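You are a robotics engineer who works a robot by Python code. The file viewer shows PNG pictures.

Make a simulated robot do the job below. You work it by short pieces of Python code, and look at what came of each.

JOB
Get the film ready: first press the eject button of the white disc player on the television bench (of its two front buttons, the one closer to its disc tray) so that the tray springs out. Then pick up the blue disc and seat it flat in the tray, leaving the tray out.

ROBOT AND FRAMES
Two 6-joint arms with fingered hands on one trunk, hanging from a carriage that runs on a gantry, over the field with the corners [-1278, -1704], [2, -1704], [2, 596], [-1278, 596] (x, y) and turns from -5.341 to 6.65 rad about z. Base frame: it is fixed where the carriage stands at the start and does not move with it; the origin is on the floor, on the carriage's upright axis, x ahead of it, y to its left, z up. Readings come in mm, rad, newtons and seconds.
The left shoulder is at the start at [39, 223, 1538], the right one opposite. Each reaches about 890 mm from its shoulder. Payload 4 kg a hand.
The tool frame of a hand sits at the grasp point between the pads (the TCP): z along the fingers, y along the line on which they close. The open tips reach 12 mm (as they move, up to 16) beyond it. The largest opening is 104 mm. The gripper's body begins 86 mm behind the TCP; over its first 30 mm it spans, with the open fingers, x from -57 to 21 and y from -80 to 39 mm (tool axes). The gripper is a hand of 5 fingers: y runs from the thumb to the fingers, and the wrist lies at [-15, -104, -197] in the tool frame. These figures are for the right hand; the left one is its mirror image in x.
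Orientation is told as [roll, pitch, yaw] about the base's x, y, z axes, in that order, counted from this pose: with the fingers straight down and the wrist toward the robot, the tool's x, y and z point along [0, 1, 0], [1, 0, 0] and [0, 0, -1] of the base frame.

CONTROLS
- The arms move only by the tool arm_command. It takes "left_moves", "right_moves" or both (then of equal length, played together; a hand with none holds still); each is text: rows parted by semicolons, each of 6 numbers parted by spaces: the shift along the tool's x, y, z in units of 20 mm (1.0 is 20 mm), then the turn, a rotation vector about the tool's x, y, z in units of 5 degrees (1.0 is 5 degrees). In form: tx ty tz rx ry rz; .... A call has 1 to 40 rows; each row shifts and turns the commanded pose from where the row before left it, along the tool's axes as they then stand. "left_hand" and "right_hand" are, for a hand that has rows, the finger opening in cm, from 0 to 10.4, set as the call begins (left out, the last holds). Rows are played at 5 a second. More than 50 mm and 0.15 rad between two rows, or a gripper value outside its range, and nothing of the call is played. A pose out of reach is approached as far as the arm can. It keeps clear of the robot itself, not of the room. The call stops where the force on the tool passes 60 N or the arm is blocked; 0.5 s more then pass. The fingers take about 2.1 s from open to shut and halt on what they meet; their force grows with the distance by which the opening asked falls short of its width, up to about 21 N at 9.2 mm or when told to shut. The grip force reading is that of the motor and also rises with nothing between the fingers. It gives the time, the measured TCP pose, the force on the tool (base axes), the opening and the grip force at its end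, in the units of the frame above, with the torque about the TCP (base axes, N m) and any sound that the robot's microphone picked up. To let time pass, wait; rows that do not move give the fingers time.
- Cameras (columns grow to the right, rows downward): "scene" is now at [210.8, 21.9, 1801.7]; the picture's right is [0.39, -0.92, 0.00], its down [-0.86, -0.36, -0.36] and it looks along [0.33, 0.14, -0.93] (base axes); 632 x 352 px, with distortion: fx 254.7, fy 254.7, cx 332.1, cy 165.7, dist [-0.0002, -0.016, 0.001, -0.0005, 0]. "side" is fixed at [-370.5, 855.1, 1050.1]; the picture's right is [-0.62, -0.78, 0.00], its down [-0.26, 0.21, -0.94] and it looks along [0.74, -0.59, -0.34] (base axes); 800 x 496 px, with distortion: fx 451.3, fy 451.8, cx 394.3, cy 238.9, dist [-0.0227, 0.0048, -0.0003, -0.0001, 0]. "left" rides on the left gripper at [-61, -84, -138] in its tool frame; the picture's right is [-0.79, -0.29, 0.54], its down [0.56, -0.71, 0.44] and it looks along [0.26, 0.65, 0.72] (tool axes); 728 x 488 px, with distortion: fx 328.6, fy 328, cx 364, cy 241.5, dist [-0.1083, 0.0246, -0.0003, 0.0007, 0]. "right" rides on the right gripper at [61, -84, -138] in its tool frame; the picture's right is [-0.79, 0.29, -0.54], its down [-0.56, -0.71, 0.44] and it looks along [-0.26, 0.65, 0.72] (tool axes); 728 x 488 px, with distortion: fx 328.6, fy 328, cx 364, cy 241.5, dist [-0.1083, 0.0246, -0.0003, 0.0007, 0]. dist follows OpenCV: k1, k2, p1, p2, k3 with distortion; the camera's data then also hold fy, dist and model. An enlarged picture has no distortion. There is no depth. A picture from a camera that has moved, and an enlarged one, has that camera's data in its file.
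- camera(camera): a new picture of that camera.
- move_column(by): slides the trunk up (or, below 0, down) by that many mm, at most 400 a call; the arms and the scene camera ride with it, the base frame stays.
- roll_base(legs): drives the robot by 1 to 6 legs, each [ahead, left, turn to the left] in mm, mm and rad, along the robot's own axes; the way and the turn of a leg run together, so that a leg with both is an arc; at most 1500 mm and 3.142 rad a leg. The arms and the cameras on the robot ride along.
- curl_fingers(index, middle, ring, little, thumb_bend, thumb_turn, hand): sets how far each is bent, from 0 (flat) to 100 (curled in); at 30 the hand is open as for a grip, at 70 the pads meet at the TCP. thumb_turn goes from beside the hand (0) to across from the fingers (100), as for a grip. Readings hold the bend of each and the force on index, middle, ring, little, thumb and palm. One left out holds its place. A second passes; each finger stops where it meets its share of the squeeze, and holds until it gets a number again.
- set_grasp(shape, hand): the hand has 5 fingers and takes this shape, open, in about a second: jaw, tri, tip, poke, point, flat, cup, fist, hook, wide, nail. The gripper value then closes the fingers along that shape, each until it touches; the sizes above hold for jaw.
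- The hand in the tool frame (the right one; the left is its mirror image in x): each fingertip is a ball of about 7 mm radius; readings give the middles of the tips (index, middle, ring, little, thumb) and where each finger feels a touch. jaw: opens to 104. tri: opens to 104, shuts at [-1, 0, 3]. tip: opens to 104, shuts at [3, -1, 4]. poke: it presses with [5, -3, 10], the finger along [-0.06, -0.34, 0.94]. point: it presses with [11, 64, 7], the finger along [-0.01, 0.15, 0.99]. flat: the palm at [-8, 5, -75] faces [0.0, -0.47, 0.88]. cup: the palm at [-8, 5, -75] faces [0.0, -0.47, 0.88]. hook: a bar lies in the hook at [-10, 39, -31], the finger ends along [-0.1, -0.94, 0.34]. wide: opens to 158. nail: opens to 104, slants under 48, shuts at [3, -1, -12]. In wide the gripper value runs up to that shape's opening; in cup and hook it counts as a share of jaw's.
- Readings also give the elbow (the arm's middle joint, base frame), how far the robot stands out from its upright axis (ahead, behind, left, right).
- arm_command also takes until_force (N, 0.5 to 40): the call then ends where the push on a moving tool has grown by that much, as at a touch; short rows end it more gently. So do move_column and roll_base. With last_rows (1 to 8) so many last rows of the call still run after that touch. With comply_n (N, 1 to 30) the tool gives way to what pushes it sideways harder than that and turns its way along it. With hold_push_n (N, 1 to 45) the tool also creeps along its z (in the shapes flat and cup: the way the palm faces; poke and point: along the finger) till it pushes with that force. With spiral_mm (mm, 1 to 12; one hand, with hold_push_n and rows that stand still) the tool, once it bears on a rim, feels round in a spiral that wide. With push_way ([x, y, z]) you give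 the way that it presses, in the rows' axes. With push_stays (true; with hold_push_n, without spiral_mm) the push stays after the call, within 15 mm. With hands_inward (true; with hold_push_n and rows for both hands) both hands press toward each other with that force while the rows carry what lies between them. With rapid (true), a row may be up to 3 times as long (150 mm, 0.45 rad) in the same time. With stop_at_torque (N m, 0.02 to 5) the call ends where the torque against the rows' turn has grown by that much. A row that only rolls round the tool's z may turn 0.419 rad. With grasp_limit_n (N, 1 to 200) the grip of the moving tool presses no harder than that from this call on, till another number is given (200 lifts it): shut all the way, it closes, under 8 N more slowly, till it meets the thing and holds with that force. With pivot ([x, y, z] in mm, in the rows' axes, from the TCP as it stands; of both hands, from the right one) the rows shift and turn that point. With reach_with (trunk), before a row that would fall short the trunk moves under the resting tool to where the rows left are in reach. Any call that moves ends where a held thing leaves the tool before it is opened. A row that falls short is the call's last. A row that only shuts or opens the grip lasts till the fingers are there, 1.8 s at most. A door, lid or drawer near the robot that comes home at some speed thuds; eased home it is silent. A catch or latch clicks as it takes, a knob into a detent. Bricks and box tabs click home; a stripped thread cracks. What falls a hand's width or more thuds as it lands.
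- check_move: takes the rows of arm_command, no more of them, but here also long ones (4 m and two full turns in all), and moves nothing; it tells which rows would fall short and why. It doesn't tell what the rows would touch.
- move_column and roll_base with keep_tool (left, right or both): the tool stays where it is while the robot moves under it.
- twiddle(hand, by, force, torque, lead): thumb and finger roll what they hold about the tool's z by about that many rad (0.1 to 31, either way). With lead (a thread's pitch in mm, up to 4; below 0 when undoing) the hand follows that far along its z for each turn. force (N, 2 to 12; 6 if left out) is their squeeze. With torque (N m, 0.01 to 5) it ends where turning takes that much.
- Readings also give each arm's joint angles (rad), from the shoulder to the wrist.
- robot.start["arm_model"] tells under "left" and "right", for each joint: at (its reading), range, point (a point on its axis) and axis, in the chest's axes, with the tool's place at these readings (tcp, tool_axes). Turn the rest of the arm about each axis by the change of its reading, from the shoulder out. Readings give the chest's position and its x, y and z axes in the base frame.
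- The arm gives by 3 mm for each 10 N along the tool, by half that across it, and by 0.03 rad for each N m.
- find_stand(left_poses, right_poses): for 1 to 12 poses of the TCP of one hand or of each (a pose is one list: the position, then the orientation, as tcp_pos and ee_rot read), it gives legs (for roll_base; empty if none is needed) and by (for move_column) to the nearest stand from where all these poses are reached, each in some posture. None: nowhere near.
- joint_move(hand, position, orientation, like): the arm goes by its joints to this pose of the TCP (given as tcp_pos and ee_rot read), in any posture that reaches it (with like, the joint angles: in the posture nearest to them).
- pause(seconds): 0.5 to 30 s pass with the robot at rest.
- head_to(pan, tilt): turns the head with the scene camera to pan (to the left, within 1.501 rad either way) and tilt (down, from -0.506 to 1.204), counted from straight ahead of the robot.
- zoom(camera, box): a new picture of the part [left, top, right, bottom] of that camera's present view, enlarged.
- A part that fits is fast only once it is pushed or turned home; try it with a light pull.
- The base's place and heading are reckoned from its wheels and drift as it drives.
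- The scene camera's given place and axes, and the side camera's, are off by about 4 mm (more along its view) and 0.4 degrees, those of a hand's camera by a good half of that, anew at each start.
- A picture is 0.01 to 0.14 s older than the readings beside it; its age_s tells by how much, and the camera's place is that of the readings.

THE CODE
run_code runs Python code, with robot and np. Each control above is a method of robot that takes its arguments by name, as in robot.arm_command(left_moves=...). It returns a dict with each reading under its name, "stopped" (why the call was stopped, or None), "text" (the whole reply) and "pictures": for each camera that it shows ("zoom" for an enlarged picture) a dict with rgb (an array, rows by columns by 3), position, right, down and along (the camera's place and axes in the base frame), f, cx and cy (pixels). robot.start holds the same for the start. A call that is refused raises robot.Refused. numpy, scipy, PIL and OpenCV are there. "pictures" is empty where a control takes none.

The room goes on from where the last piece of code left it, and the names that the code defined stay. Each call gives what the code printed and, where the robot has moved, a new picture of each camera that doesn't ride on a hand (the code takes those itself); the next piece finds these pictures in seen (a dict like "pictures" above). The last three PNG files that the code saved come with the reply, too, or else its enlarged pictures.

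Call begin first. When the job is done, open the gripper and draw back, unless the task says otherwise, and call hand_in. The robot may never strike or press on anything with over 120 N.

Request:
begin()

```text
The code runs in /workdir/runs/start0.
t: 0.0
left_tcp_pos: [336.5, 396.2, 981.1]
left_ee_rot: [0.0, 0.001, 0.001]
left_force: [-0.8, 0.5, -0.3]
left_torque: [0.01, 0.0, 0.01]
left_finger_gap: 103.5
left_grasp_force: 0.0
left_shape: jaw
left_bend: [30.0, 30.0, 30.0, 30.0, 30.0, 98.0]
left_finger forces: [0.0, 0.0, 0.0, 0.0, 0.0, 0.1]
left_fingertips: [[-11.2, 58.0, 3.3], [9.8, 58.1, 4.5], [30.7, 59.0, -0.3], [55.6, 55.2, -17.8], [-0.3, -59.3, 1.8]]
left_joint angles: [-0.483, 0.483, 0.0, 1.902, 0.295, -0.75, 0.225]
left_elbow: [-75.8, 382.2, 1254.3]
right_tcp_pos: [282.9, -311.0, 1116.0]
right_ee_rot: [0.0, 0.001, 0.0]
right_force: [0.1, 0.6, 0.1]
right_torque: [0.01, -0.04, 0.0]
right_finger_gap: 103.6
right_grasp_force: 0.2
right_shape: jaw
right_bend: [30.0, 30.0, 30.0, 30.0, 30.0, 98.0]
right_finger forces: [0.0, 0.1, 0.0, 0.0, 0.0, 0.0]
right_fingertips: [[10.7, 58.6, 2.3], [-10.5, 59.4, 3.7], [-31.7, 59.0, 0.2], [-55.4, 55.8, -17.7], [0.1, -59.0, 2.0]]
right_joint angles: [-0.663, 0.389, 0.0, 2.485, 0.106, -1.159, 0.333]
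right_elbow: [-132.7, -351.4, 1265.1]
trunk travel left (down, up): [-711.0, 89.0]
robot x, y, heading: [-3.0, -0.7, -0.003]
stands out: [414.0, 203.0, 458.0, 421.0]
chest position: [-2.0, -0.1, 1538.3]
chest axes: [[1.0, 0.0, 0.0], [0.0, 1.0, 0.0], [0.0, 0.0, 1.0]]
head pan, tilt: [0.398, 1.201]
at 0 s; pictures: scene, side
```

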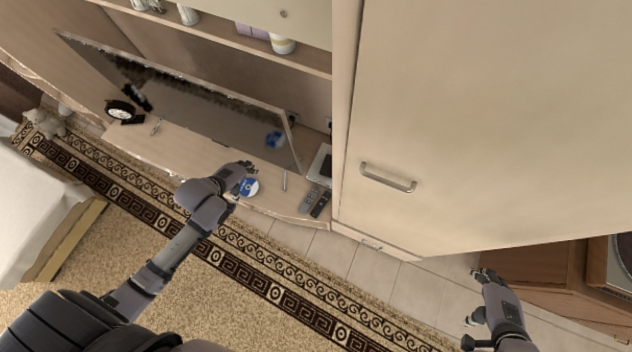

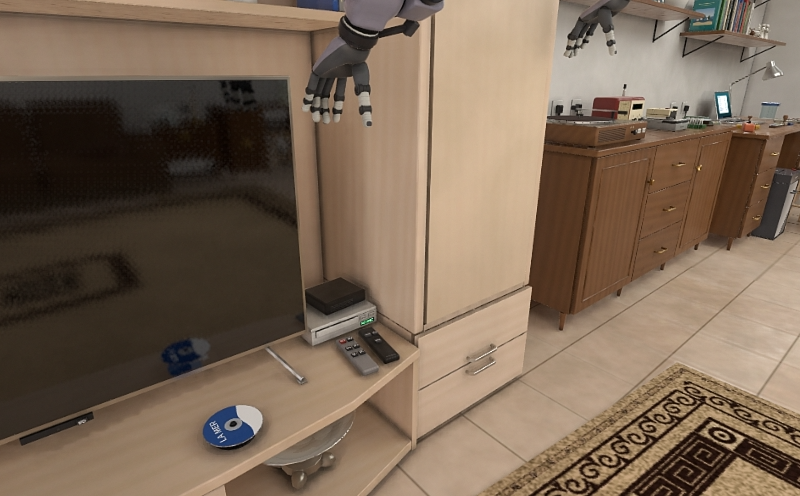

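```python
from PIL import Image
import cv2, json
s=robot.start
print([k for k in s.keys()])
for k,v in s['pictures'].items():
    print(k,{a:b for a,b in v.items() if a!='rgb'})
print(json.dumps(s['arm_model'],default=str))
z=robot.zoom(camera='side',box=[285,265,415,385])
Image.fromarray(z['pictures']['zoom']['rgb']).save('z1.png')
print({a:b for a,b in z['pictures']['zoom'].items() if a!='rgb'}, z['pictures']['zoom']['rgb'].shape)
z=robot.zoom(camera='side',box=[180,385,290,470])
Image.fromarray(z['pictures']['zoom']['rgb']).save('z2.png')
z=robot.zoom(camera='scene',box=[220,120,350,240])
Image.fromarray(z['pictures']['zoom']['rgb']).save('z3.png')
```

```text
['stopped', 'text', 't', 'left_tcp_pos', 'left_ee_rot', 'left_force', 'left_torque', 'left_finger_gap', 'left_grasp_force', 'left_shape', 'left_bend', 'left_finger forces', 'left_fingertips', 'left_joint angles', 'left_elbow', 'right_tcp_pos', 'right_ee_rot', 'right_force', 'right_torque', 'right_finger_gap', 'right_grasp_force', 'right_shape', 'right_bend', 'right_finger forces', 'right_fingertips', 'right_joint angles', 'right_elbow', 'trunk travel left (down, up)', 'robot x, y, heading', 'stands out', 'chest position', 'chest axes', 'head pan, tilt', 'pictures', 'arm_model']
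scene {'position': array([ 210.8,   21.9, 1801.7]), 'right': array([ 0.3882, -0.9216,  0.    ]), 'down': array([-0.8589, -0.3618, -0.3624]), 'along': array([ 0.3339,  0.1407, -0.932 ]), 'f': 254.7, 'cx': 332.1, 'cy': 165.7, 'fy': 254.7, 'dist': array([-0.0002, -0.016 ,  0.001 , -0.0005,  0.    ]), 'model': 'radial', 'age_s': 0.037}
right {'position': array([ 199.3, -250.5, 1254. ]), 'right': array([ 0.2893, -0.789 ,  0.542 ]), 'down': array([-0.7055, -0.5584, -0.4363]), 'along': array([ 0.6469, -0.2563, -0.7182]), 'f': 328.6, 'cx': 364.0, 'cy': 241.5, 'fy': 328.0, 'dist': array([-0.1083,  0.0246, -0.0003,  0.0007,  0.    ]), 'model': 'radial', 'age_s': 0.045}
left {'position': array([ 253. ,  335.5, 1119.6]), 'right': array([-0.2869, -0.7892, -0.543 ]), 'down': array([-0.7069,  0.557 , -0.4359]), 'along': array([ 0.6466,  0.2587, -0.7177]), 'f': 328.6, 'cx': 364.0, 'cy': 241.5, 'fy': 328.0, 'dist': array([-0.1083,  0.0246, -0.0003,  0.0007,  0.    ]), 'model': 'radial', 'age_s': 0.033}
side {'position': array([-370.5,  855.1, 1050.1]), 'right': array([-0.6231, -0.7821,  0.    ]), 'down': array([-0.2622,  0.2088, -0.9422]), 'along': array([ 0.7369, -0.5871, -0.3352]), 'f': 451.3, 'cx': 394.3, 'cy': 238.9, 'fy': 451.8, 'dist': array([-0.0227,  0.0048, -0.0003, -0.0001,  0.    ]), 'model': 'radial', 'age_s': 0.042}
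{"left": {"at": [-0.48363, 0.48328, 0.0, 1.90276, 0.29479, -0.74997, 0.22462], "range": [[-1.15192, 2.96706], [-0.40143, 2.56563], [0.0, 0.0], [0.03491, 2.51327], [-2.86234, 2.86234], [-2.00713, 2.00713], [-3.00197, 3.00197]], "point": [[40.0, 152.4, 0.0], [40.0, 223.0, 0.0], [-2.5, 271.0, -80.9], [-74.9, 382.9, -283.8], [18.1, 381.2, -329.1], [233.1, 410.4, -359.3], [266.3, 410.4, -403.2]], "axis": [[0.0, -1.0, 0.0], [0.8853, 0.0, -0.465], [0.0, 0.0, 0.0], [-0.216, -0.8855, -0.4113], [-0.9712, 0.1514, 0.1841], [-0.1774, -0.9749, -0.1342], [-0.6022, -0.0003, 0.7983]], "slides": [false, false, false, false, false, false, false], "tcp": [337.7, 395.5, -556.5], "tool_axes": [[-0.0004, 1.0, 0.0], [1.0, 0.0004, 0.0005], [0.0005, 0.0, -1.0]]}, "right": {"at": [-0.6641, 0.38886, 0.0, 2.48517, 0.10716, -1.1589, 0.33353], "range": [[-1.15192, 2.96706], [-0.40143, 2.56563], [0.0, 0.0], [0.03491, 2.51327], [-2.86234, 2.86234], [-2.00713, 2.00713], [-3.00197, 3.00197]], "point": [[40.0, -152.3, 0.0], [40.0, -223.0, 0.0], [-18.9, -262.1, -75.2], [-132.4, -353.5, -269.4], [-31.9, -330.8, -277.8], [180.3, -326.8, -223.2], [213.4, -326.8, -267.1]], "axis": [[0.0, -1.0, 0.0], [-0.7875, 0.0, 0.6163], [0.0, 0.0, 0.0], [0.2337, -0.9253, 0.2986], [0.9324, 0.3003, 0.2011], [0.2618, -0.9448, 0.1971], [0.6016, 0.0001, -0.7988]], "slides": [false, false, false, false, false, false, false], "tcp": [284.7, -311.8, -420.5], "tool_axes": [[-0.0003, 1.0, -0.0002], [1.0, 0.0003, -0.0002], [-0.0002, -0.0002, -1.0]]}}
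{'position': array([-370.5,  855.1, 1050.1]), 'right': array([-0.6231, -0.7821,  0.    ]), 'down': array([-0.2622,  0.2088, -0.9422]), 'along': array([ 0.7369, -0.5871, -0.3352]), 'f': 1870.7, 'cx': 584.3, 'cy': -108.3, 'age_s': 0.042} (499, 800, 3)
at 0 s; pictures: z1.png, z2.png, z3.png
```

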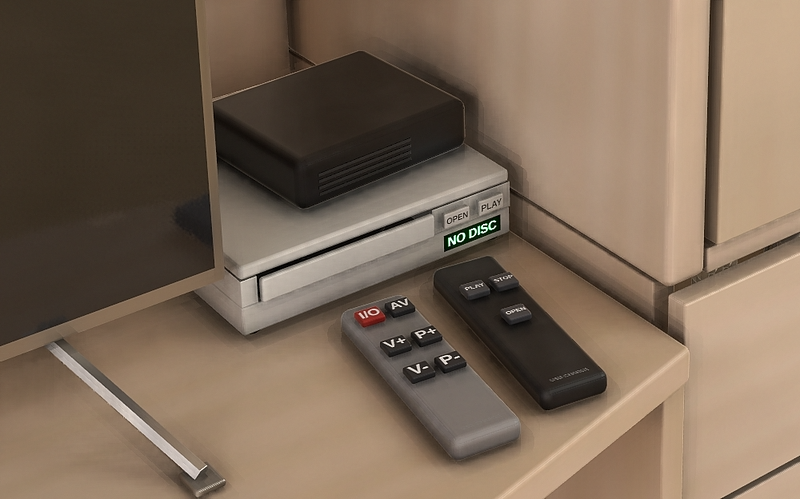

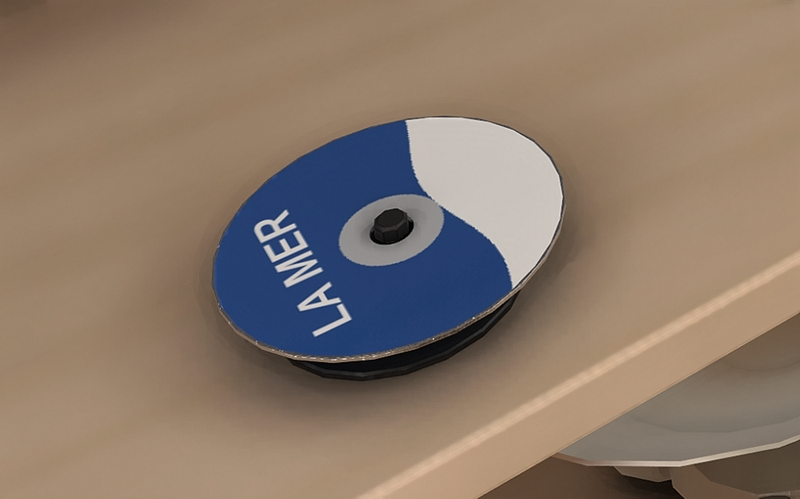

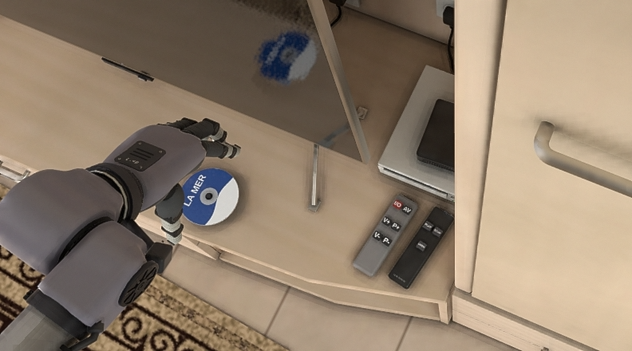

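```python
import numpy as np
from scipy.spatial.transform import Rotation as Rot
np.set_printoptions(precision=1,suppress=True,linewidth=150)
def ray(c,u,v):
    fx=c['f']; fy=c.get('fy',fx)
    if c.get('dist') is not None:
        K=np.array([[fx,0,c['cx']],[0,fy,c['cy']],[0,0,1.]])
        p=cv2.undistortPointsIter(np.array([[[u,v]]],float),K,np.array(c['dist'],float),None,None,(3,50,1e-9))[0,0]
    else: p=np.array([(u-c['cx'])/fx,(v-c['cy'])/fy])
    d=np.array(c['right'])*p[0]+np.array(c['down'])*p[1]+np.array(c['along'])
    return np.array(c['position'],float),d/np.linalg.norm(d)
def proj(c,P):
    P=np.atleast_2d(np.array(P,float))-c['position']
    X=np.stack([P@c['right'],P@c['down'],P@c['along']],1)
    fx=c['f']; fy=c.get('fy',fx)
    K=np.array([[fx,0,c['cx']],[0,fy,c['cy']],[0,0,1.]])
    d=np.array(c['dist'],float) if c.get('dist') is not None else np.zeros(5)
    return cv2.projectPoints(X,np.zeros(3),np.zeros(3),K,d)[0][:,0]
def tri(*rs):
    A=np.zeros((3,3));b=np.zeros(3)
    for o,d in rs:
        M=np.eye(3)-np.outer(d,d);A+=M;b+=M@o
    P=np.linalg.solve(A,b)
    return P,[round(float(np.linalg.norm(np.cross(P-o,d))),1) for o,d in rs]
def onz(c,u,v,z):
    o,d=ray(c,u,v);return o+d*(z-o[2])/d[2]
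def onx(c,u,v,x):
    o,d=ray(c,u,v);return o+d*(x-o[0])/d[0]
def zoom(cam,box,name=None):
    c=robot.zoom(camera=cam,box=box)['pictures']['zoom']
    if name: Image.fromarray(c['rgb']).save(name)
    return c
Z1=zoom('side',[285,265,415,385]);Z2=zoom('side',[180,385,290,470]);Z3=zoom('scene',[220,120,350,240])
print('hub',tri(ray(Z2,390,218),ray(Z3,208,195)))
print('IO',tri(ray(Z1,370,314),ray(Z3,398,204)))
print('remote open',tri(ray(Z1,515,312),ray(Z3,421,245)))
print('player top front left',tri(ray(Z1,240,280),ray(Z3,378,165)))
print('foot',tri(ray(Z1,210,487),ray(Z3,315,209)))
print('tv corner',tri(ray(Z1,224,280),ray(Z3,367,163)))
print('bench corner',tri(ray(Z1,689,350),ray(Z3,447,303)))
for n in ['left','right']:
    c=robot.camera(camera=n)['pictures'][n]
    Image.fromarray(c['rgb']).save(n+'.png')
```

```text
hub (array([416.2, 644.2, 379.2]), [8.9, 8.9])
IO (array([550. , 290.4, 369.2]), [10.2, 10.2])
remote open (array([492. , 214.2, 369.8]), [10.0, 10.0])
player top front left (array([601.9, 356.5, 395. ]), [10.6, 10.6])
foot (array([480.9, 445.6, 346.5]), [10.9, 10.9])
tv corner (array([592.9, 374.2, 406.6]), [8.8, 8.8])
bench corner (array([414.1, 126.3, 344.5]), [11.7, 11.7])
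at 0 s; pictures: left.png, right.png
```

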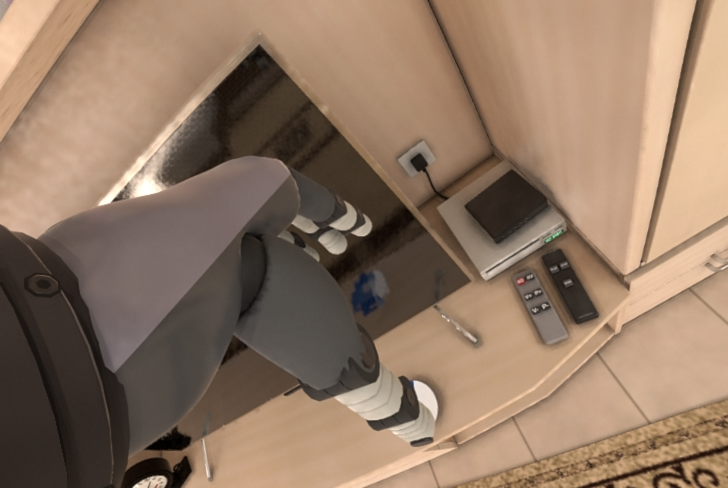

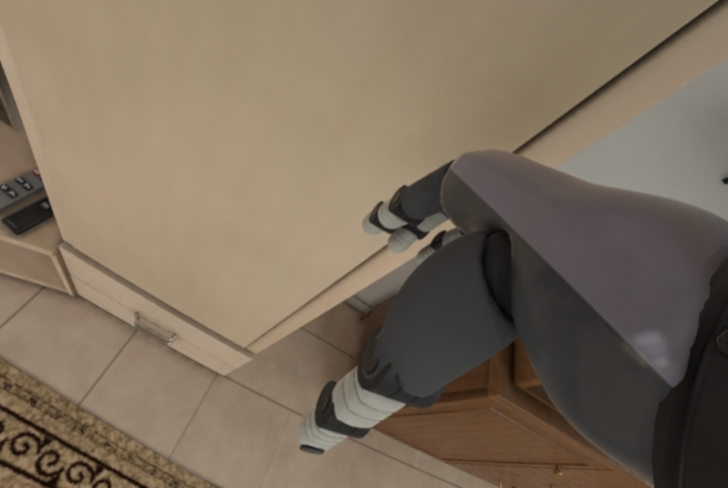

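```python
R0=np.array([[0,1,0],[1,0,0],[0,0,-1.]]).T
def Rof(e): return Rot.from_euler('xyz',e).as_matrix()@R0
def eof(R): return Rot.from_matrix(R@R0.T).as_euler('xyz')
S=dict(robot.start)
def upd(r):
    global S
    S.update({k:v for k,v in r.items() if k!='pictures'})
    return r
def pose(h): return np.array(S[h+'_tcp_pos'],float),Rof(S[h+'_ee_rot'])
def rows_to(p0,Ra,p1,Rb,step=30,astep=0.1,n=None):
    rv=Rot.from_matrix(Ra.T@Rb).as_rotvec()
    if n is None: n=max(1,int(np.ceil(max(np.linalg.norm(p1-p0)/step,np.linalg.norm(rv)/astep))))
    rows=[];R=Ra.copy();dR=Rot.from_rotvec(rv/n).as_matrix()
    for i in range(n):
        t=R.T@(p1-p0)/n
        rows.append(list(t/20)+list(np.degrees(rv/n)/5));R=R@dR
    return rows
def txt(rows): return '; '.join(' '.join('%.4f'%x for x in r) for r in rows)
def st(h):
    print(h,'pos',np.array(S[h+'_tcp_pos']),'rot',[round(float(x),3) for x in S[h+'_ee_rot']],'F',np.array(S[h+'_force']),'gap',S[h+'_finger_gap'],'grip',S[h+'_grasp_force'],'elbow',np.array(S[h+'_elbow']),'stopped',S['stopped'])
    print('   q',[round(float(x),2) for x in S[h+'_joint angles']],'ff',list(S[h+'_finger forces']))
def move(h,p=None,e=None,R=None,step=30,astep=0.1,still=0,quiet=False,**kw):
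    p0,Ra=pose(h)
    p1=p0 if p is None else np.array(p,float)
    Rb=R if R is not None else (Ra if e is None else Rof(e))
    rows=rows_to(p0,Ra,p1,Rb,step,astep)+[[0]*6]*still
    r=upd(robot.arm_command(**{h+'_moves':txt(rows)},**kw))
    if not quiet: st(h)
    return r
def check(h,p,e=None,R=None):
    p0,Ra=pose(h);Rb=R if R is not None else (Ra if e is None else Rof(e))
    r=robot.check_move(**{h+'_moves':txt(rows_to(p0,Ra,np.array(p,float),Rb,45,0.14))})
    print(r['text'])
def cam(n,name=None):
    c=robot.camera(camera=n)['pictures'][n]
    if name: Image.fromarray(c['rgb']).save(name)
    return c
sc0=robot.start['pictures']['scene'];sd0=robot.start['pictures']['side'];L0=cam('left')
r=upd(robot.head_to(pan=0.5,tilt=0.6)); print(r['text'])
c=cam('scene','a.png');scA=c
```

```text
t: 1.4
left_tcp_pos: [336.5, 396.2, 981.1]
left_ee_rot: [0.0, 0.001, 0.001]
left_force: [-0.2, -0.3, 0.0]
left_torque: [-0.02, 0.0, -0.01]
left_finger_gap: 103.5
left_grasp_force: 0.0
left_shape: jaw
left_bend: [30.0, 30.0, 30.0, 30.0, 30.0, 98.0]
left_finger forces: [0.1, 0.1, 0.0, 0.1, 0.0, 0.0]
left_fingertips: [[-11.2, 58.0, 3.3], [9.8, 58.1, 4.5], [30.7, 59.0, -0.3], [55.6, 55.2, -17.8], [-0.3, -59.3, 1.8]]
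left_joint angles: [-0.483, 0.483, 0.0, 1.902, 0.295, -0.75, 0.225]
left_elbow: [-75.8, 382.2, 1254.3]
right_tcp_pos: [282.9, -311.0, 1116.0]
right_ee_rot: [0.0, 0.001, 0.0]
right_force: [1.0, -0.7, -0.8]
right_torque: [-0.02, 0.03, 0.01]
right_finger_gap: 103.6
right_grasp_force: 0.0
right_shape: jaw
right_bend: [30.0, 30.0, 30.0, 30.0, 30.0, 98.0]
right_finger forces: [0.1, 0.1, 0.0, 0.1, 0.0, 0.0]
right_fingertips: [[10.7, 58.6, 2.3], [-10.5, 59.4, 3.7], [-31.7, 59.0, 0.2], [-55.4, 55.8, -17.7], [0.1, -59.0, 2.0]]
right_joint angles: [-0.663, 0.389, 0.0, 2.485, 0.106, -1.159, 0.333]
right_elbow: [-132.7, -351.4, 1265.1]
trunk travel left (down, up): [-711.0, 89.0]
robot x, y, heading: [-3.0, -0.7, -0.003]
stands out: [414.0, 203.0, 458.0, 421.0]
chest position: [-2.0, -0.1, 1538.3]
chest axes: [[1.0, 0.0, 0.0], [0.0, 1.0, 0.0], [0.0, 0.0, 1.0]]
head pan, tilt: [0.499, 0.6]
at 1 s; pictures: scene, side, a.png
```

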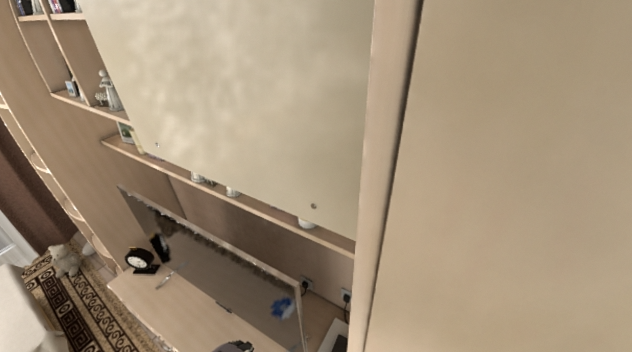

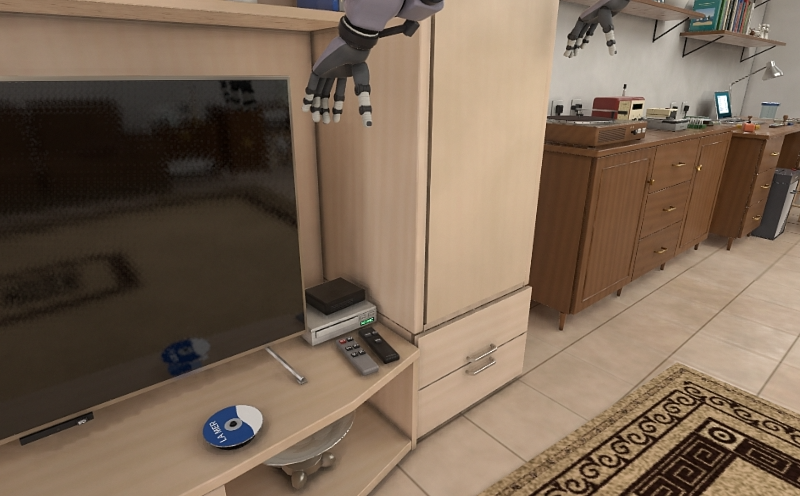

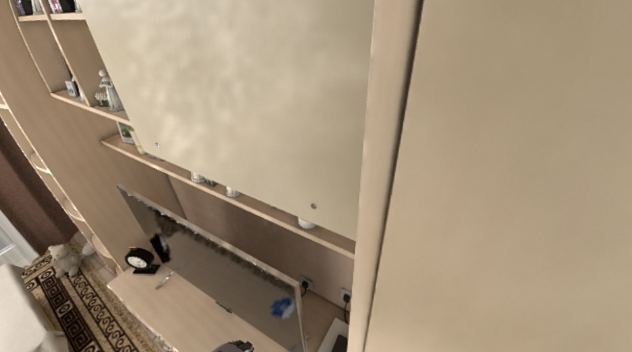

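```python
print('bed',onz(sc0,105,200,300),onz(sc0,105,200,0),onz(sc0,50,280,0))
print('cab corner floor',onz(sd0,414,447,0),onz(sd0,523,380,0))
move('right',[190,-311,1000]);move('left',[260,396,981])
r=upd(robot.roll_base(legs=[[0,420,0]]));print(r['text'])
r=upd(robot.head_to(pan=0,tilt=1.0))
```

```text
bed [   9.2 1432.4  300. ] [ -31.  1714.2   -0. ] [-624.7 1710.1    0. ]
cab corner floor [430.1 140.8   0. ] [ 422.3 -386.2    0. ]
right pos [ 191.3 -310.9  999.9] rot [0.0, 0.001, 0.0] F [-0.4  0.   0.1] gap 103.6 grip 0.2 elbow [-206.5 -303.8 1307.8] stopped None
   q [-0.92, 0.23, 0.0, 2.19, 0.0, -0.63, 0.23] ff [0.1, 0.0, 0.0, 0.1, 0.0, 0.0]
left pos [261.4 394.5 982.4] rot [0.0, -0.001, 0.001] F [-0.5  0.3  0.2] gap 103.8 grip 0.2 elbow [-137.1  403.9 1304.2] stopped None
   q [-0.74, 0.56, 0.0, 1.99, 0.17, -0.58, 0.4] ff [0.0, 0.0, 0.1, 0.0, 0.0, 0.1]
t: 6.7
left_tcp_pos: [261.1, 812.9, 981.9]
left_ee_rot: [0.0, 0.001, -0.001]
left_force: [0.5, 0.9, 0.4]
left_torque: [-0.01, -0.02, 0.04]
left_finger_gap: 103.8
left_grasp_force: 0.0
left_shape: jaw
left_bend: [30.0, 30.0, 30.0, 30.0, 30.0, 98.0]
left_finger forces: [0.0, 0.0, 0.0, 0.0, 0.0, 0.0]
left_fingertips: [[-11.2, 58.0, 3.3], [9.8, 58.1, 4.5], [30.7, 59.0, -0.3], [55.6, 55.2, -17.8], [-0.3, -59.3, 1.8]]
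left_joint angles: [-0.744, 0.555, 0.0, 1.991, 0.175, -0.581, 0.403]
left_elbow: [-135.2, 822.2, 1304.3]
right_tcp_pos: [191.1, 105.6, 999.8]
right_ee_rot: [0.0, 0.001, -0.002]
right_force: [0.5, -0.1, -0.3]
right_torque: [0.02, 0.01, 0.02]
right_finger_gap: 103.6
right_grasp_force: 0.1
right_shape: jaw
right_bend: [30.0, 30.0, 30.0, 30.0, 30.0, 98.0]
right_finger forces: [0.0, 0.1, 0.0, 0.0, 0.0, 0.0]
right_fingertips: [[10.7, 58.6, 2.3], [-10.5, 59.4, 3.7], [-31.7, 59.0, 0.2], [-55.4, 55.8, -17.7], [0.1, -59.0, 2.0]]
right_joint angles: [-0.915, 0.229, 0.0, 2.194, 0.003, -0.634, 0.225]
right_elbow: [-207.6, 120.0, 1311.1]
trunk travel left (down, up): [-711.0, 89.0]
robot x, y, heading: [0.7, 417.9, -0.001]
stands out: [338.0, 278.0, 477.0, 375.0]
chest position: [-0.4, 417.2, 1537.3]
chest axes: [[1.0, -0.0014, 0.0], [0.0014, 1.0, -0.0003], [0.0, 0.0003, 1.0]]
head pan, tilt: [0.499, 0.599]
at 8 s; pictures: scene, side
```

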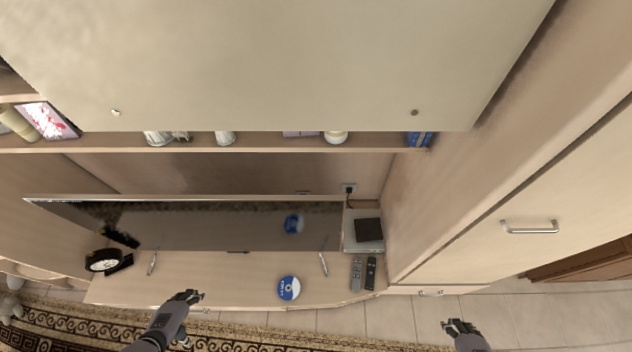

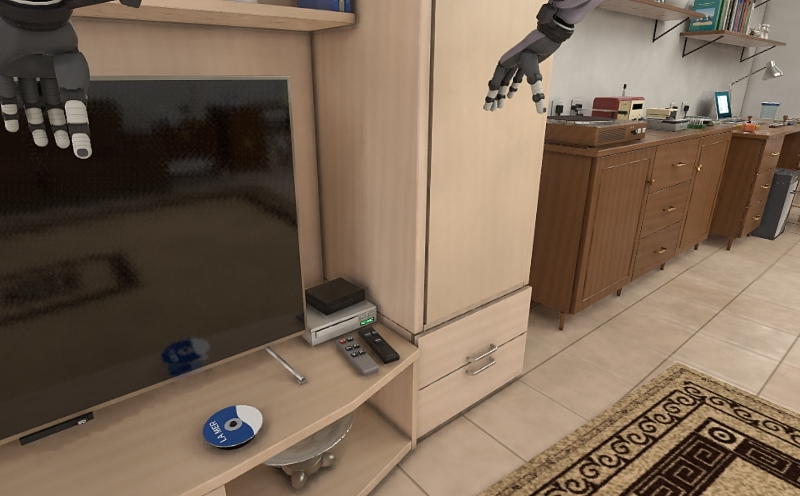

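```python
scB=seen['scene']
move('left',[220,780,1020],quiet=True)
r=upd(robot.move_column(by=-400));st('left');st('right');print(S['chest position'])
scC=cam('scene')
print({a:b for a,b in scC.items() if a!='rgb'})
```

```text
left pos [221.5 779.8 620. ] rot [0.0, 0.001, -0.001] F [ 0.1 -0.5  0.3] gap 103.8 grip 0.0 elbow [-178.6  819.1  934.4] stopped None
   q [-0.92, 0.54, 0.0, 2.17, 0.01, -0.61, 0.53] ff [0.0, 0.1, 0.0, 0.0, 0.0, 0.1]
right pos [191.1 105.8 600.4] rot [0.0, 0.001, -0.002] F [0.5 0.3 0.7] gap 103.6 grip 0.1 elbow [-209.   117.4  910. ] stopped None
   q [-0.91, 0.23, 0.0, 2.19, 0.01, -0.63, 0.22] ff [0.0, 0.1, 0.0, 0.0, 0.0, 0.1]
[-1.2, 418.8, 1140.2]
{'position': array([ 229.4,  418.8, 1415.6]), 'right': array([-0., -1.,  0.]), 'down': array([-0.8,  0. , -0.5]), 'along': array([ 0.5, -0. , -0.8]), 'f': 254.7, 'cx': 332.1, 'cy': 165.7, 'fy': 254.7, 'dist': array([-0., -0.,  0., -0.,  0.]), 'model': 'radial', 'age_s': 0.022}
at 15 s; pictures: scene, side
```

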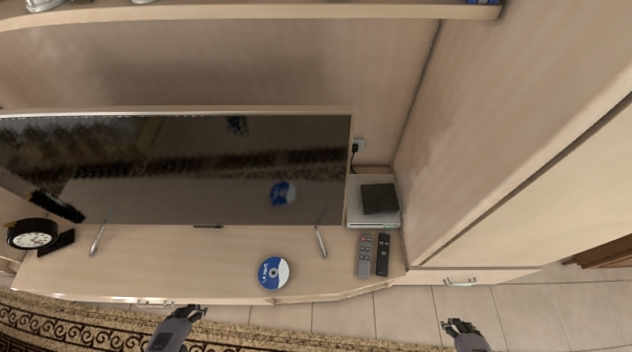

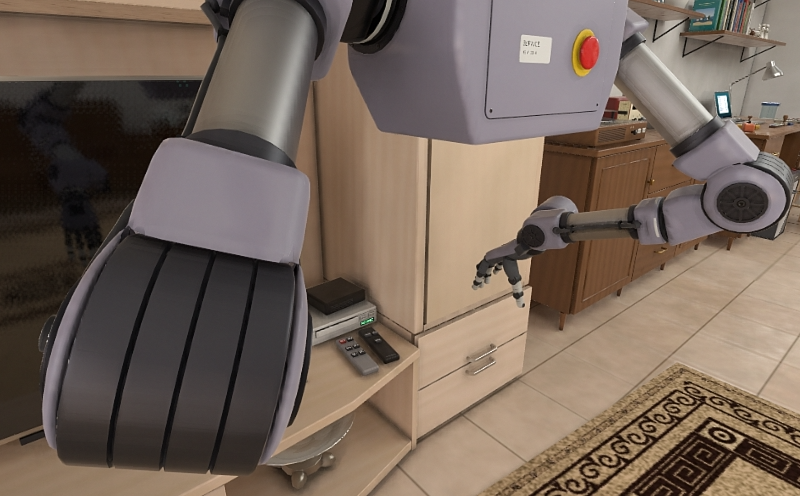

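```python
np.set_printoptions(precision=2,suppress=True,linewidth=150)
scCz1=zoom('scene',[335,170,425,290],'a.png')
scCz2=zoom('scene',[240,245,310,300])
move('right',[230,290,620]);move('right',[400,290,580])
RA=cam('right','b.png')
RAz=zoom('right',[200,130,440,300],'c.png')
```

```text
right pos [206.  175.6 608.2] rot [-0.001, 0.001, 0.0] F [-0.5  0.7 -0.1] gap 103.6 grip 0.1 elbow [-190.7  252.1  886.4] stopped None
   q [-0.83, -0.16, 0.0, 2.25, -0.02, -0.78, -0.14] ff [0.0, 0.0, 0.1, 0.0, 0.1, 0.1]
right pos [205.8 175.5 608. ] rot [0.0, 0.001, 0.0] F [-0.2  0.2  0.4] gap 103.6 grip 0.0 elbow [-188.2  250.3  882.8] stopped None
   q [-0.83, -0.16, 0.0, 2.25, -0.02, -0.78, -0.14] ff [0.0, 0.1, 0.0, 0.0, 0.0, 0.0]
at 16 s; pictures: scene, side, a.png, b.png, c.png
```

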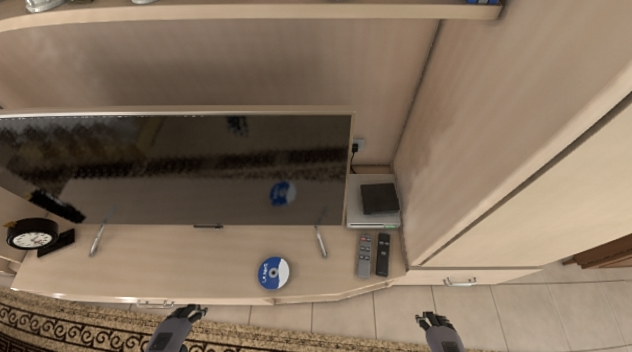

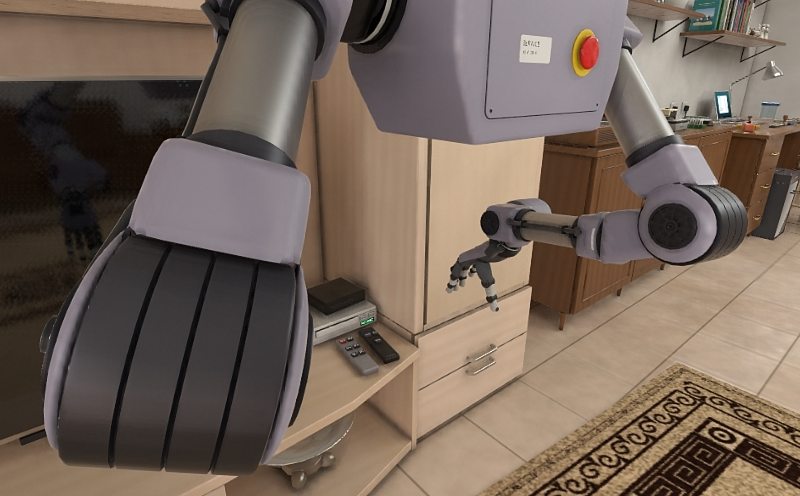

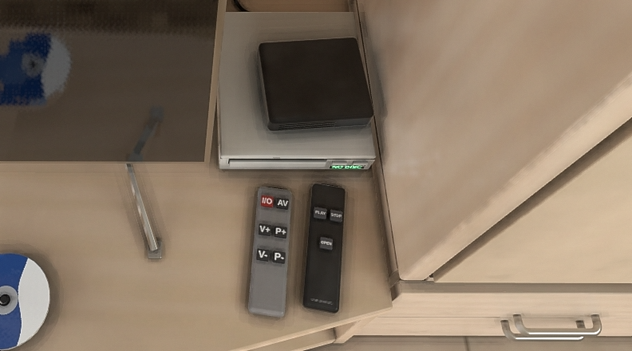

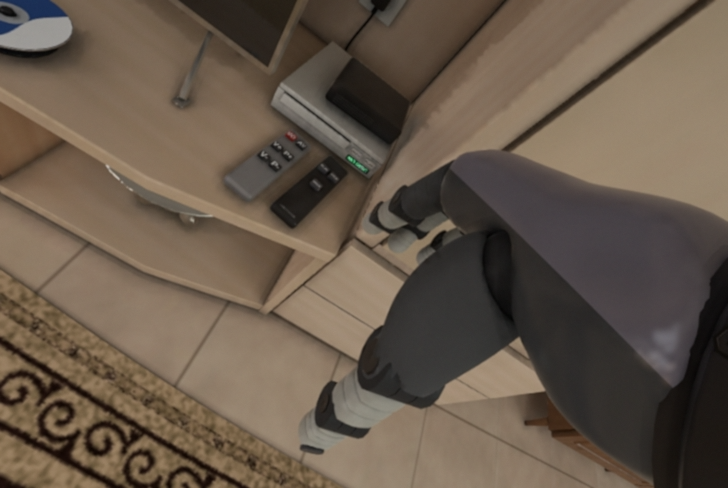

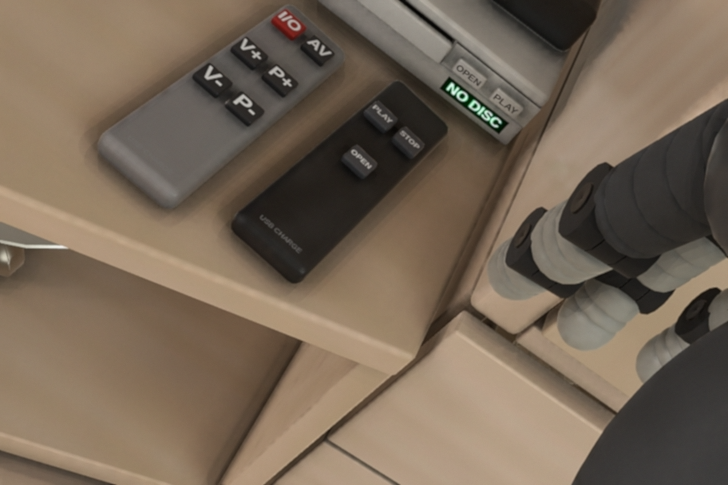

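```python
print(S['text'])
check('right',[330,175,600])
check('right',[330,230,600])
check('right',[400,290,580])
```

```text
t: 16.1
left_tcp_pos: [221.5, 779.8, 619.6]
left_ee_rot: [0.0, 0.001, -0.001]
left_force: [-0.7, 0.2, 0.3]
left_torque: [0.05, 0.02, -0.03]
left_finger_gap: 103.8
left_grasp_force: 0.0
left_shape: jaw
left_bend: [30.0, 30.0, 30.0, 30.0, 30.0, 98.0]
left_finger forces: [0.0, 0.1, 0.0, 0.0, 0.0, 0.0]
left_fingertips: [[-11.2, 58.0, 3.3], [9.8, 58.1, 4.5], [30.7, 59.0, -0.3], [55.6, 55.2, -17.8], [-0.3, -59.3, 1.8]]
left_joint angles: [-0.915, 0.534, 0.0, 2.175, 0.009, -0.613, 0.527]
left_elbow: [-178.5, 817.4, 936.0]
right_tcp_pos: [205.8, 175.5, 608.0]
right_ee_rot: [0.0, 0.001, 0.0]
right_force: [-0.2, 0.2, 0.4]
right_torque: [0.01, 0.03, 0.03]
right_finger_gap: 103.6
right_grasp_force: 0.0
right_shape: jaw
right_bend: [30.0, 30.0, 30.0, 30.0, 30.0, 98.0]
right_finger forces: [0.0, 0.1, 0.0, 0.0, 0.0, 0.0]
right_fingertips: [[10.7, 58.6, 2.3], [-10.5, 59.4, 3.7], [-31.7, 59.0, 0.2], [-55.4, 55.8, -17.7], [0.1, -59.0, 2.0]]
right_joint angles: [-0.826, -0.157, 0.0, 2.253, -0.023, -0.78, -0.141]
right_elbow: [-188.2, 250.3, 882.8]
right hand out of reach, approached as far as the arm can: row 1 (row 1: the arm would meet the robot's body; short by 28.0 mm and 0.0 rad)
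right joints allow a turn about the tool's z of: [0.0, -2.094]
trunk travel left (down, up): [-311.0, 489.0]
robot x, y, heading: [0.8, 418.4, -0.001]
stands out: [297.0, 258.0, 471.0, 305.0]
chest position: [-1.3, 418.8, 1140.1]
chest axes: [[1.0, -0.0014, 0.0], [0.0014, 1.0, -0.0001], [0.0, 0.0001, 1.0]]
head pan, tilt: [0.002, 1.0]
every row is in reach
right fingertips at the last pose, as now bent (base frame): [[388.0, 188.0, 597.0], [389.0, 167.0, 596.0], [389.0, 146.0, 600.0], [385.0, 122.0, 618.0], [271.0, 177.0, 598.0]]
right hand would fall short: row 1, 2, 3, 4 (row 1: the arm would meet the robot's body; short by 34.0 mm and 0.0 rad; the last pose is in reach with the trunk moved by 200.0 mm; with reach_with the robot looks for a place from which the rows are in reach)
right fingertips at the last pose, as now bent (base frame): [[388.0, 243.0, 597.0], [389.0, 222.0, 596.0], [389.0, 201.0, 600.0], [385.0, 177.0, 618.0], [271.0, 232.0, 598.0]]
right hand would fall short: row 1, 2, 3, 4, 5, 6 (row 1: the arm would meet the robot's body; short by 38.0 mm and 0.0 rad; the last pose is in reach with the trunk moved by 200.0 mm; with reach_with the robot looks for a place from which the rows are in reach)
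right fingertips at the last pose, as now bent (base frame): [[458.0, 303.0, 577.0], [459.0, 282.0, 576.0], [459.0, 261.0, 580.0], [455.0, 237.0, 598.0], [341.0, 292.0, 578.0]]
at 16 s; pictures: scene, side
```

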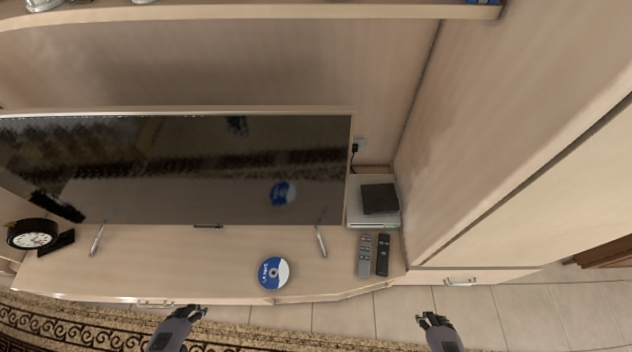

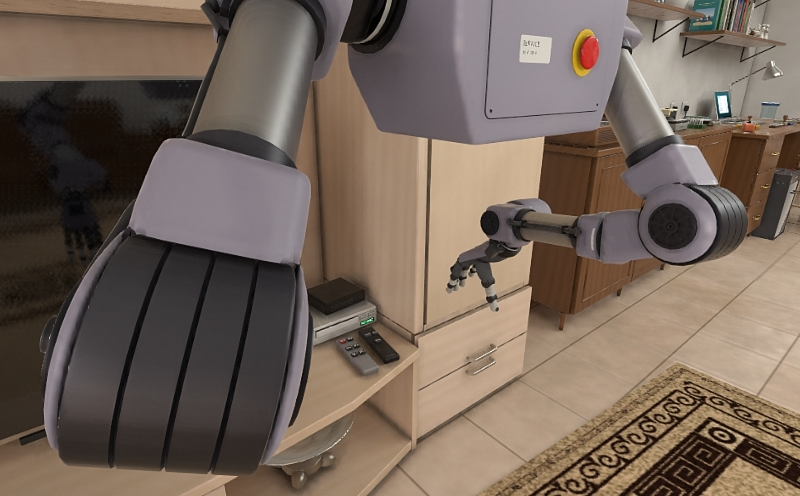

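```python
def st(h):
    print(h,'pos',np.array(S[h+'_tcp_pos']),'rot',[round(float(x),3) for x in S[h+'_ee_rot']],'F',np.array(S[h+'_force']),'gap',S[h+'_finger_gap'],'grip',S[h+'_grasp_force'],'elbow',np.array(S[h+'_elbow']),'stopped',S['stopped'])
    print('   q',[round(float(x),2) for x in S[h+'_joint angles']],'ff',[float(x) for x in S[h+'_finger forces']])
    for l in S['text'].split('\n'):
        if not (l.startswith('left_') or l.startswith('right_') or l.startswith(('t:','trunk travel','robot x','stands out','chest','head pan'))): print('   !',l)
move('right',[215,160,608])
r=upd(robot.roll_base(legs=[[0,130,0]]));st('right');print(S['robot x, y, heading'])
check('right',[400,290,580])
move('right',[400,290,580])
RB=cam('right','b.png')
```

```text
right pos [214.3 160.3 607.5] rot [0.0, 0.003, -0.002] F [0.  0.2 0.2] gap 103.6 grip 0.0 elbow [-190.5  221.2  880.1] stopped None
   q [-0.81, -0.07, 0.0, 2.24, -0.01, -0.79, -0.07] ff [0.0, 0.1, 0.1, 0.0, 0.0, 0.1]
   ! right joints allow a turn about the tool's z of: [0.0, -2.094]
right pos [214.3 289.1 608.3] rot [0.0, 0.0, -0.004] F [-0.9  0.8  0.4] gap 103.6 grip 0.2 elbow [-186.8  352.2  882.9] stopped None
   q [-0.81, -0.07, 0.0, 2.24, -0.01, -0.79, -0.07] ff [0.1, 0.1, 0.0, 0.0, 0.0, 0.1]
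[-0.1, 548.3, -0.004]
every row is in reach
right fingertips at the last pose, as now bent (base frame): [[458.0, 302.0, 576.0], [459.0, 281.0, 575.0], [459.0, 260.0, 579.0], [455.0, 236.0, 597.0], [341.0, 291.0, 577.0]]
right pos [400.9 290.  580.1] rot [0.0, 0.002, -0.002] F [ 1.1 -0.4  0. ] gap 103.6 grip 0.1 elbow [-12.7 341.3 799.4] stopped None
   q [-0.24, -0.05, 0.0, 1.84, -0.04, -0.96, -0.02] ff [0.0, 0.0, 0.0, 0.1, 0.1, 0.0]
   ! right joints allow a turn about the tool's z of: [0.524, -2.094]
at 20 s; pictures: scene, side, b.png
```

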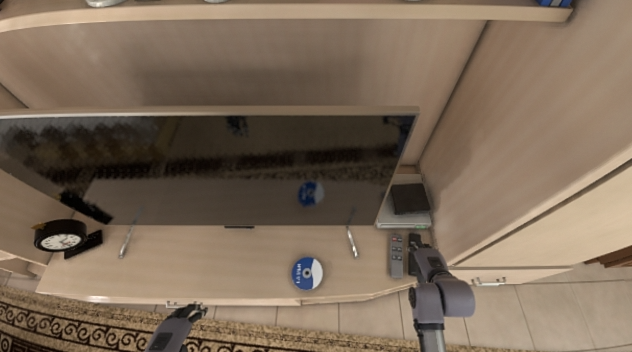

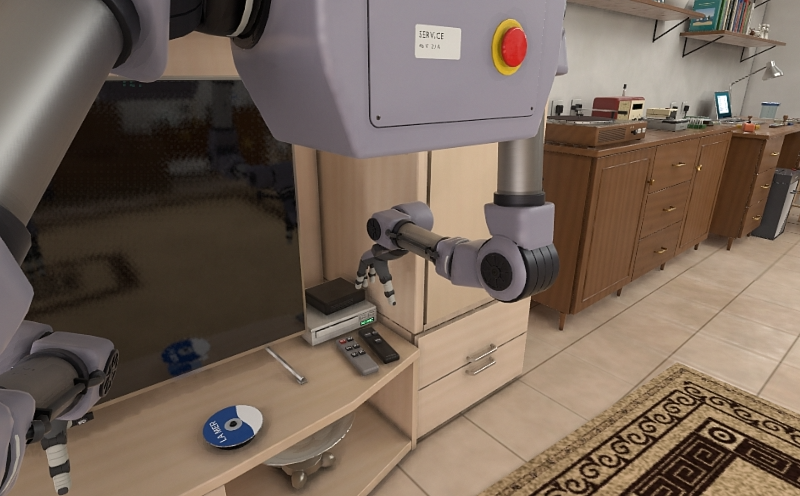

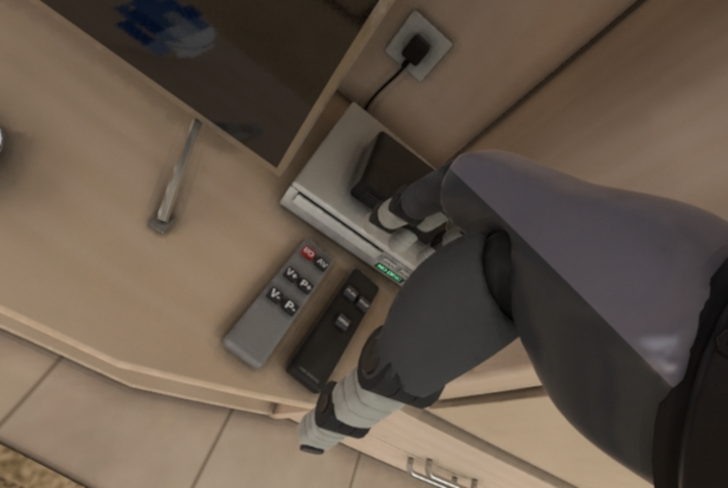

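```python
r=upd(robot.set_grasp(shape='point',hand='right'));print(r['text'])
zoom('side',[335,215,435,315],'a.png')
RC=cam('right','b.png')
RCz=zoom('right',[260,160,480,320],'c.png')
```

```text
t: 22.0
left_tcp_pos: [220.7, 908.8, 619.9]
left_ee_rot: [0.001, -0.001, -0.004]
left_force: [1.4, -0.7, 0.0]
left_torque: [0.04, -0.02, 0.01]
left_finger_gap: 103.8
left_grasp_force: 0.2
left_shape: jaw
left_bend: [30.0, 30.0, 30.0, 30.0, 30.0, 98.0]
left_finger forces: [0.1, 0.0, 0.0, 0.0, 0.0, 0.0]
left_fingertips: [[-11.2, 58.0, 3.3], [9.8, 58.1, 4.5], [30.7, 59.0, -0.3], [55.6, 55.2, -17.8], [-0.3, -59.3, 1.8]]
left_joint angles: [-0.915, 0.534, 0.0, 2.173, 0.009, -0.613, 0.527]
left_elbow: [-175.5, 947.5, 934.4]
right_tcp_pos: [400.0, 290.0, 579.8]
right_ee_rot: [0.0, 0.0, -0.004]
right_force: [-0.1, 0.4, -1.0]
right_torque: [0.01, -0.02, 0.01]
right_finger_gap: 0.1
right_grasp_force: 0.1
right_shape: point
right_bend: [25.0, 96.0, 96.0, 96.0, 95.0, 83.0]
right_finger forces: [0.0, 0.0, 0.1, 0.0, 0.0, 0.0]
right_fingertips: [[13.0, 67.6, -2.2], [-10.2, -7.0, -50.9], [-26.5, -10.5, -57.7], [-42.2, -11.9, -60.6], [20.7, 32.3, -27.3]]
right_joint angles: [-0.237, -0.047, 0.0, 1.84, -0.038, -0.956, -0.016]
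right_elbow: [-13.4, 342.4, 798.2]
trunk travel left (down, up): [-312.0, 488.0]
robot x, y, heading: [-0.1, 548.5, -0.004]
stands out: [478.0, 253.0, 471.0, 319.0]
chest position: [-1.3, 547.8, 1138.6]
chest axes: [[1.0, -0.0031, 0.0], [0.0031, 1.0, 0.0], [0.0, 0.0, 1.0]]
head pan, tilt: [0.002, 1.0]
at 22 s; pictures: scene, side, a.png, b.png, c.png
```

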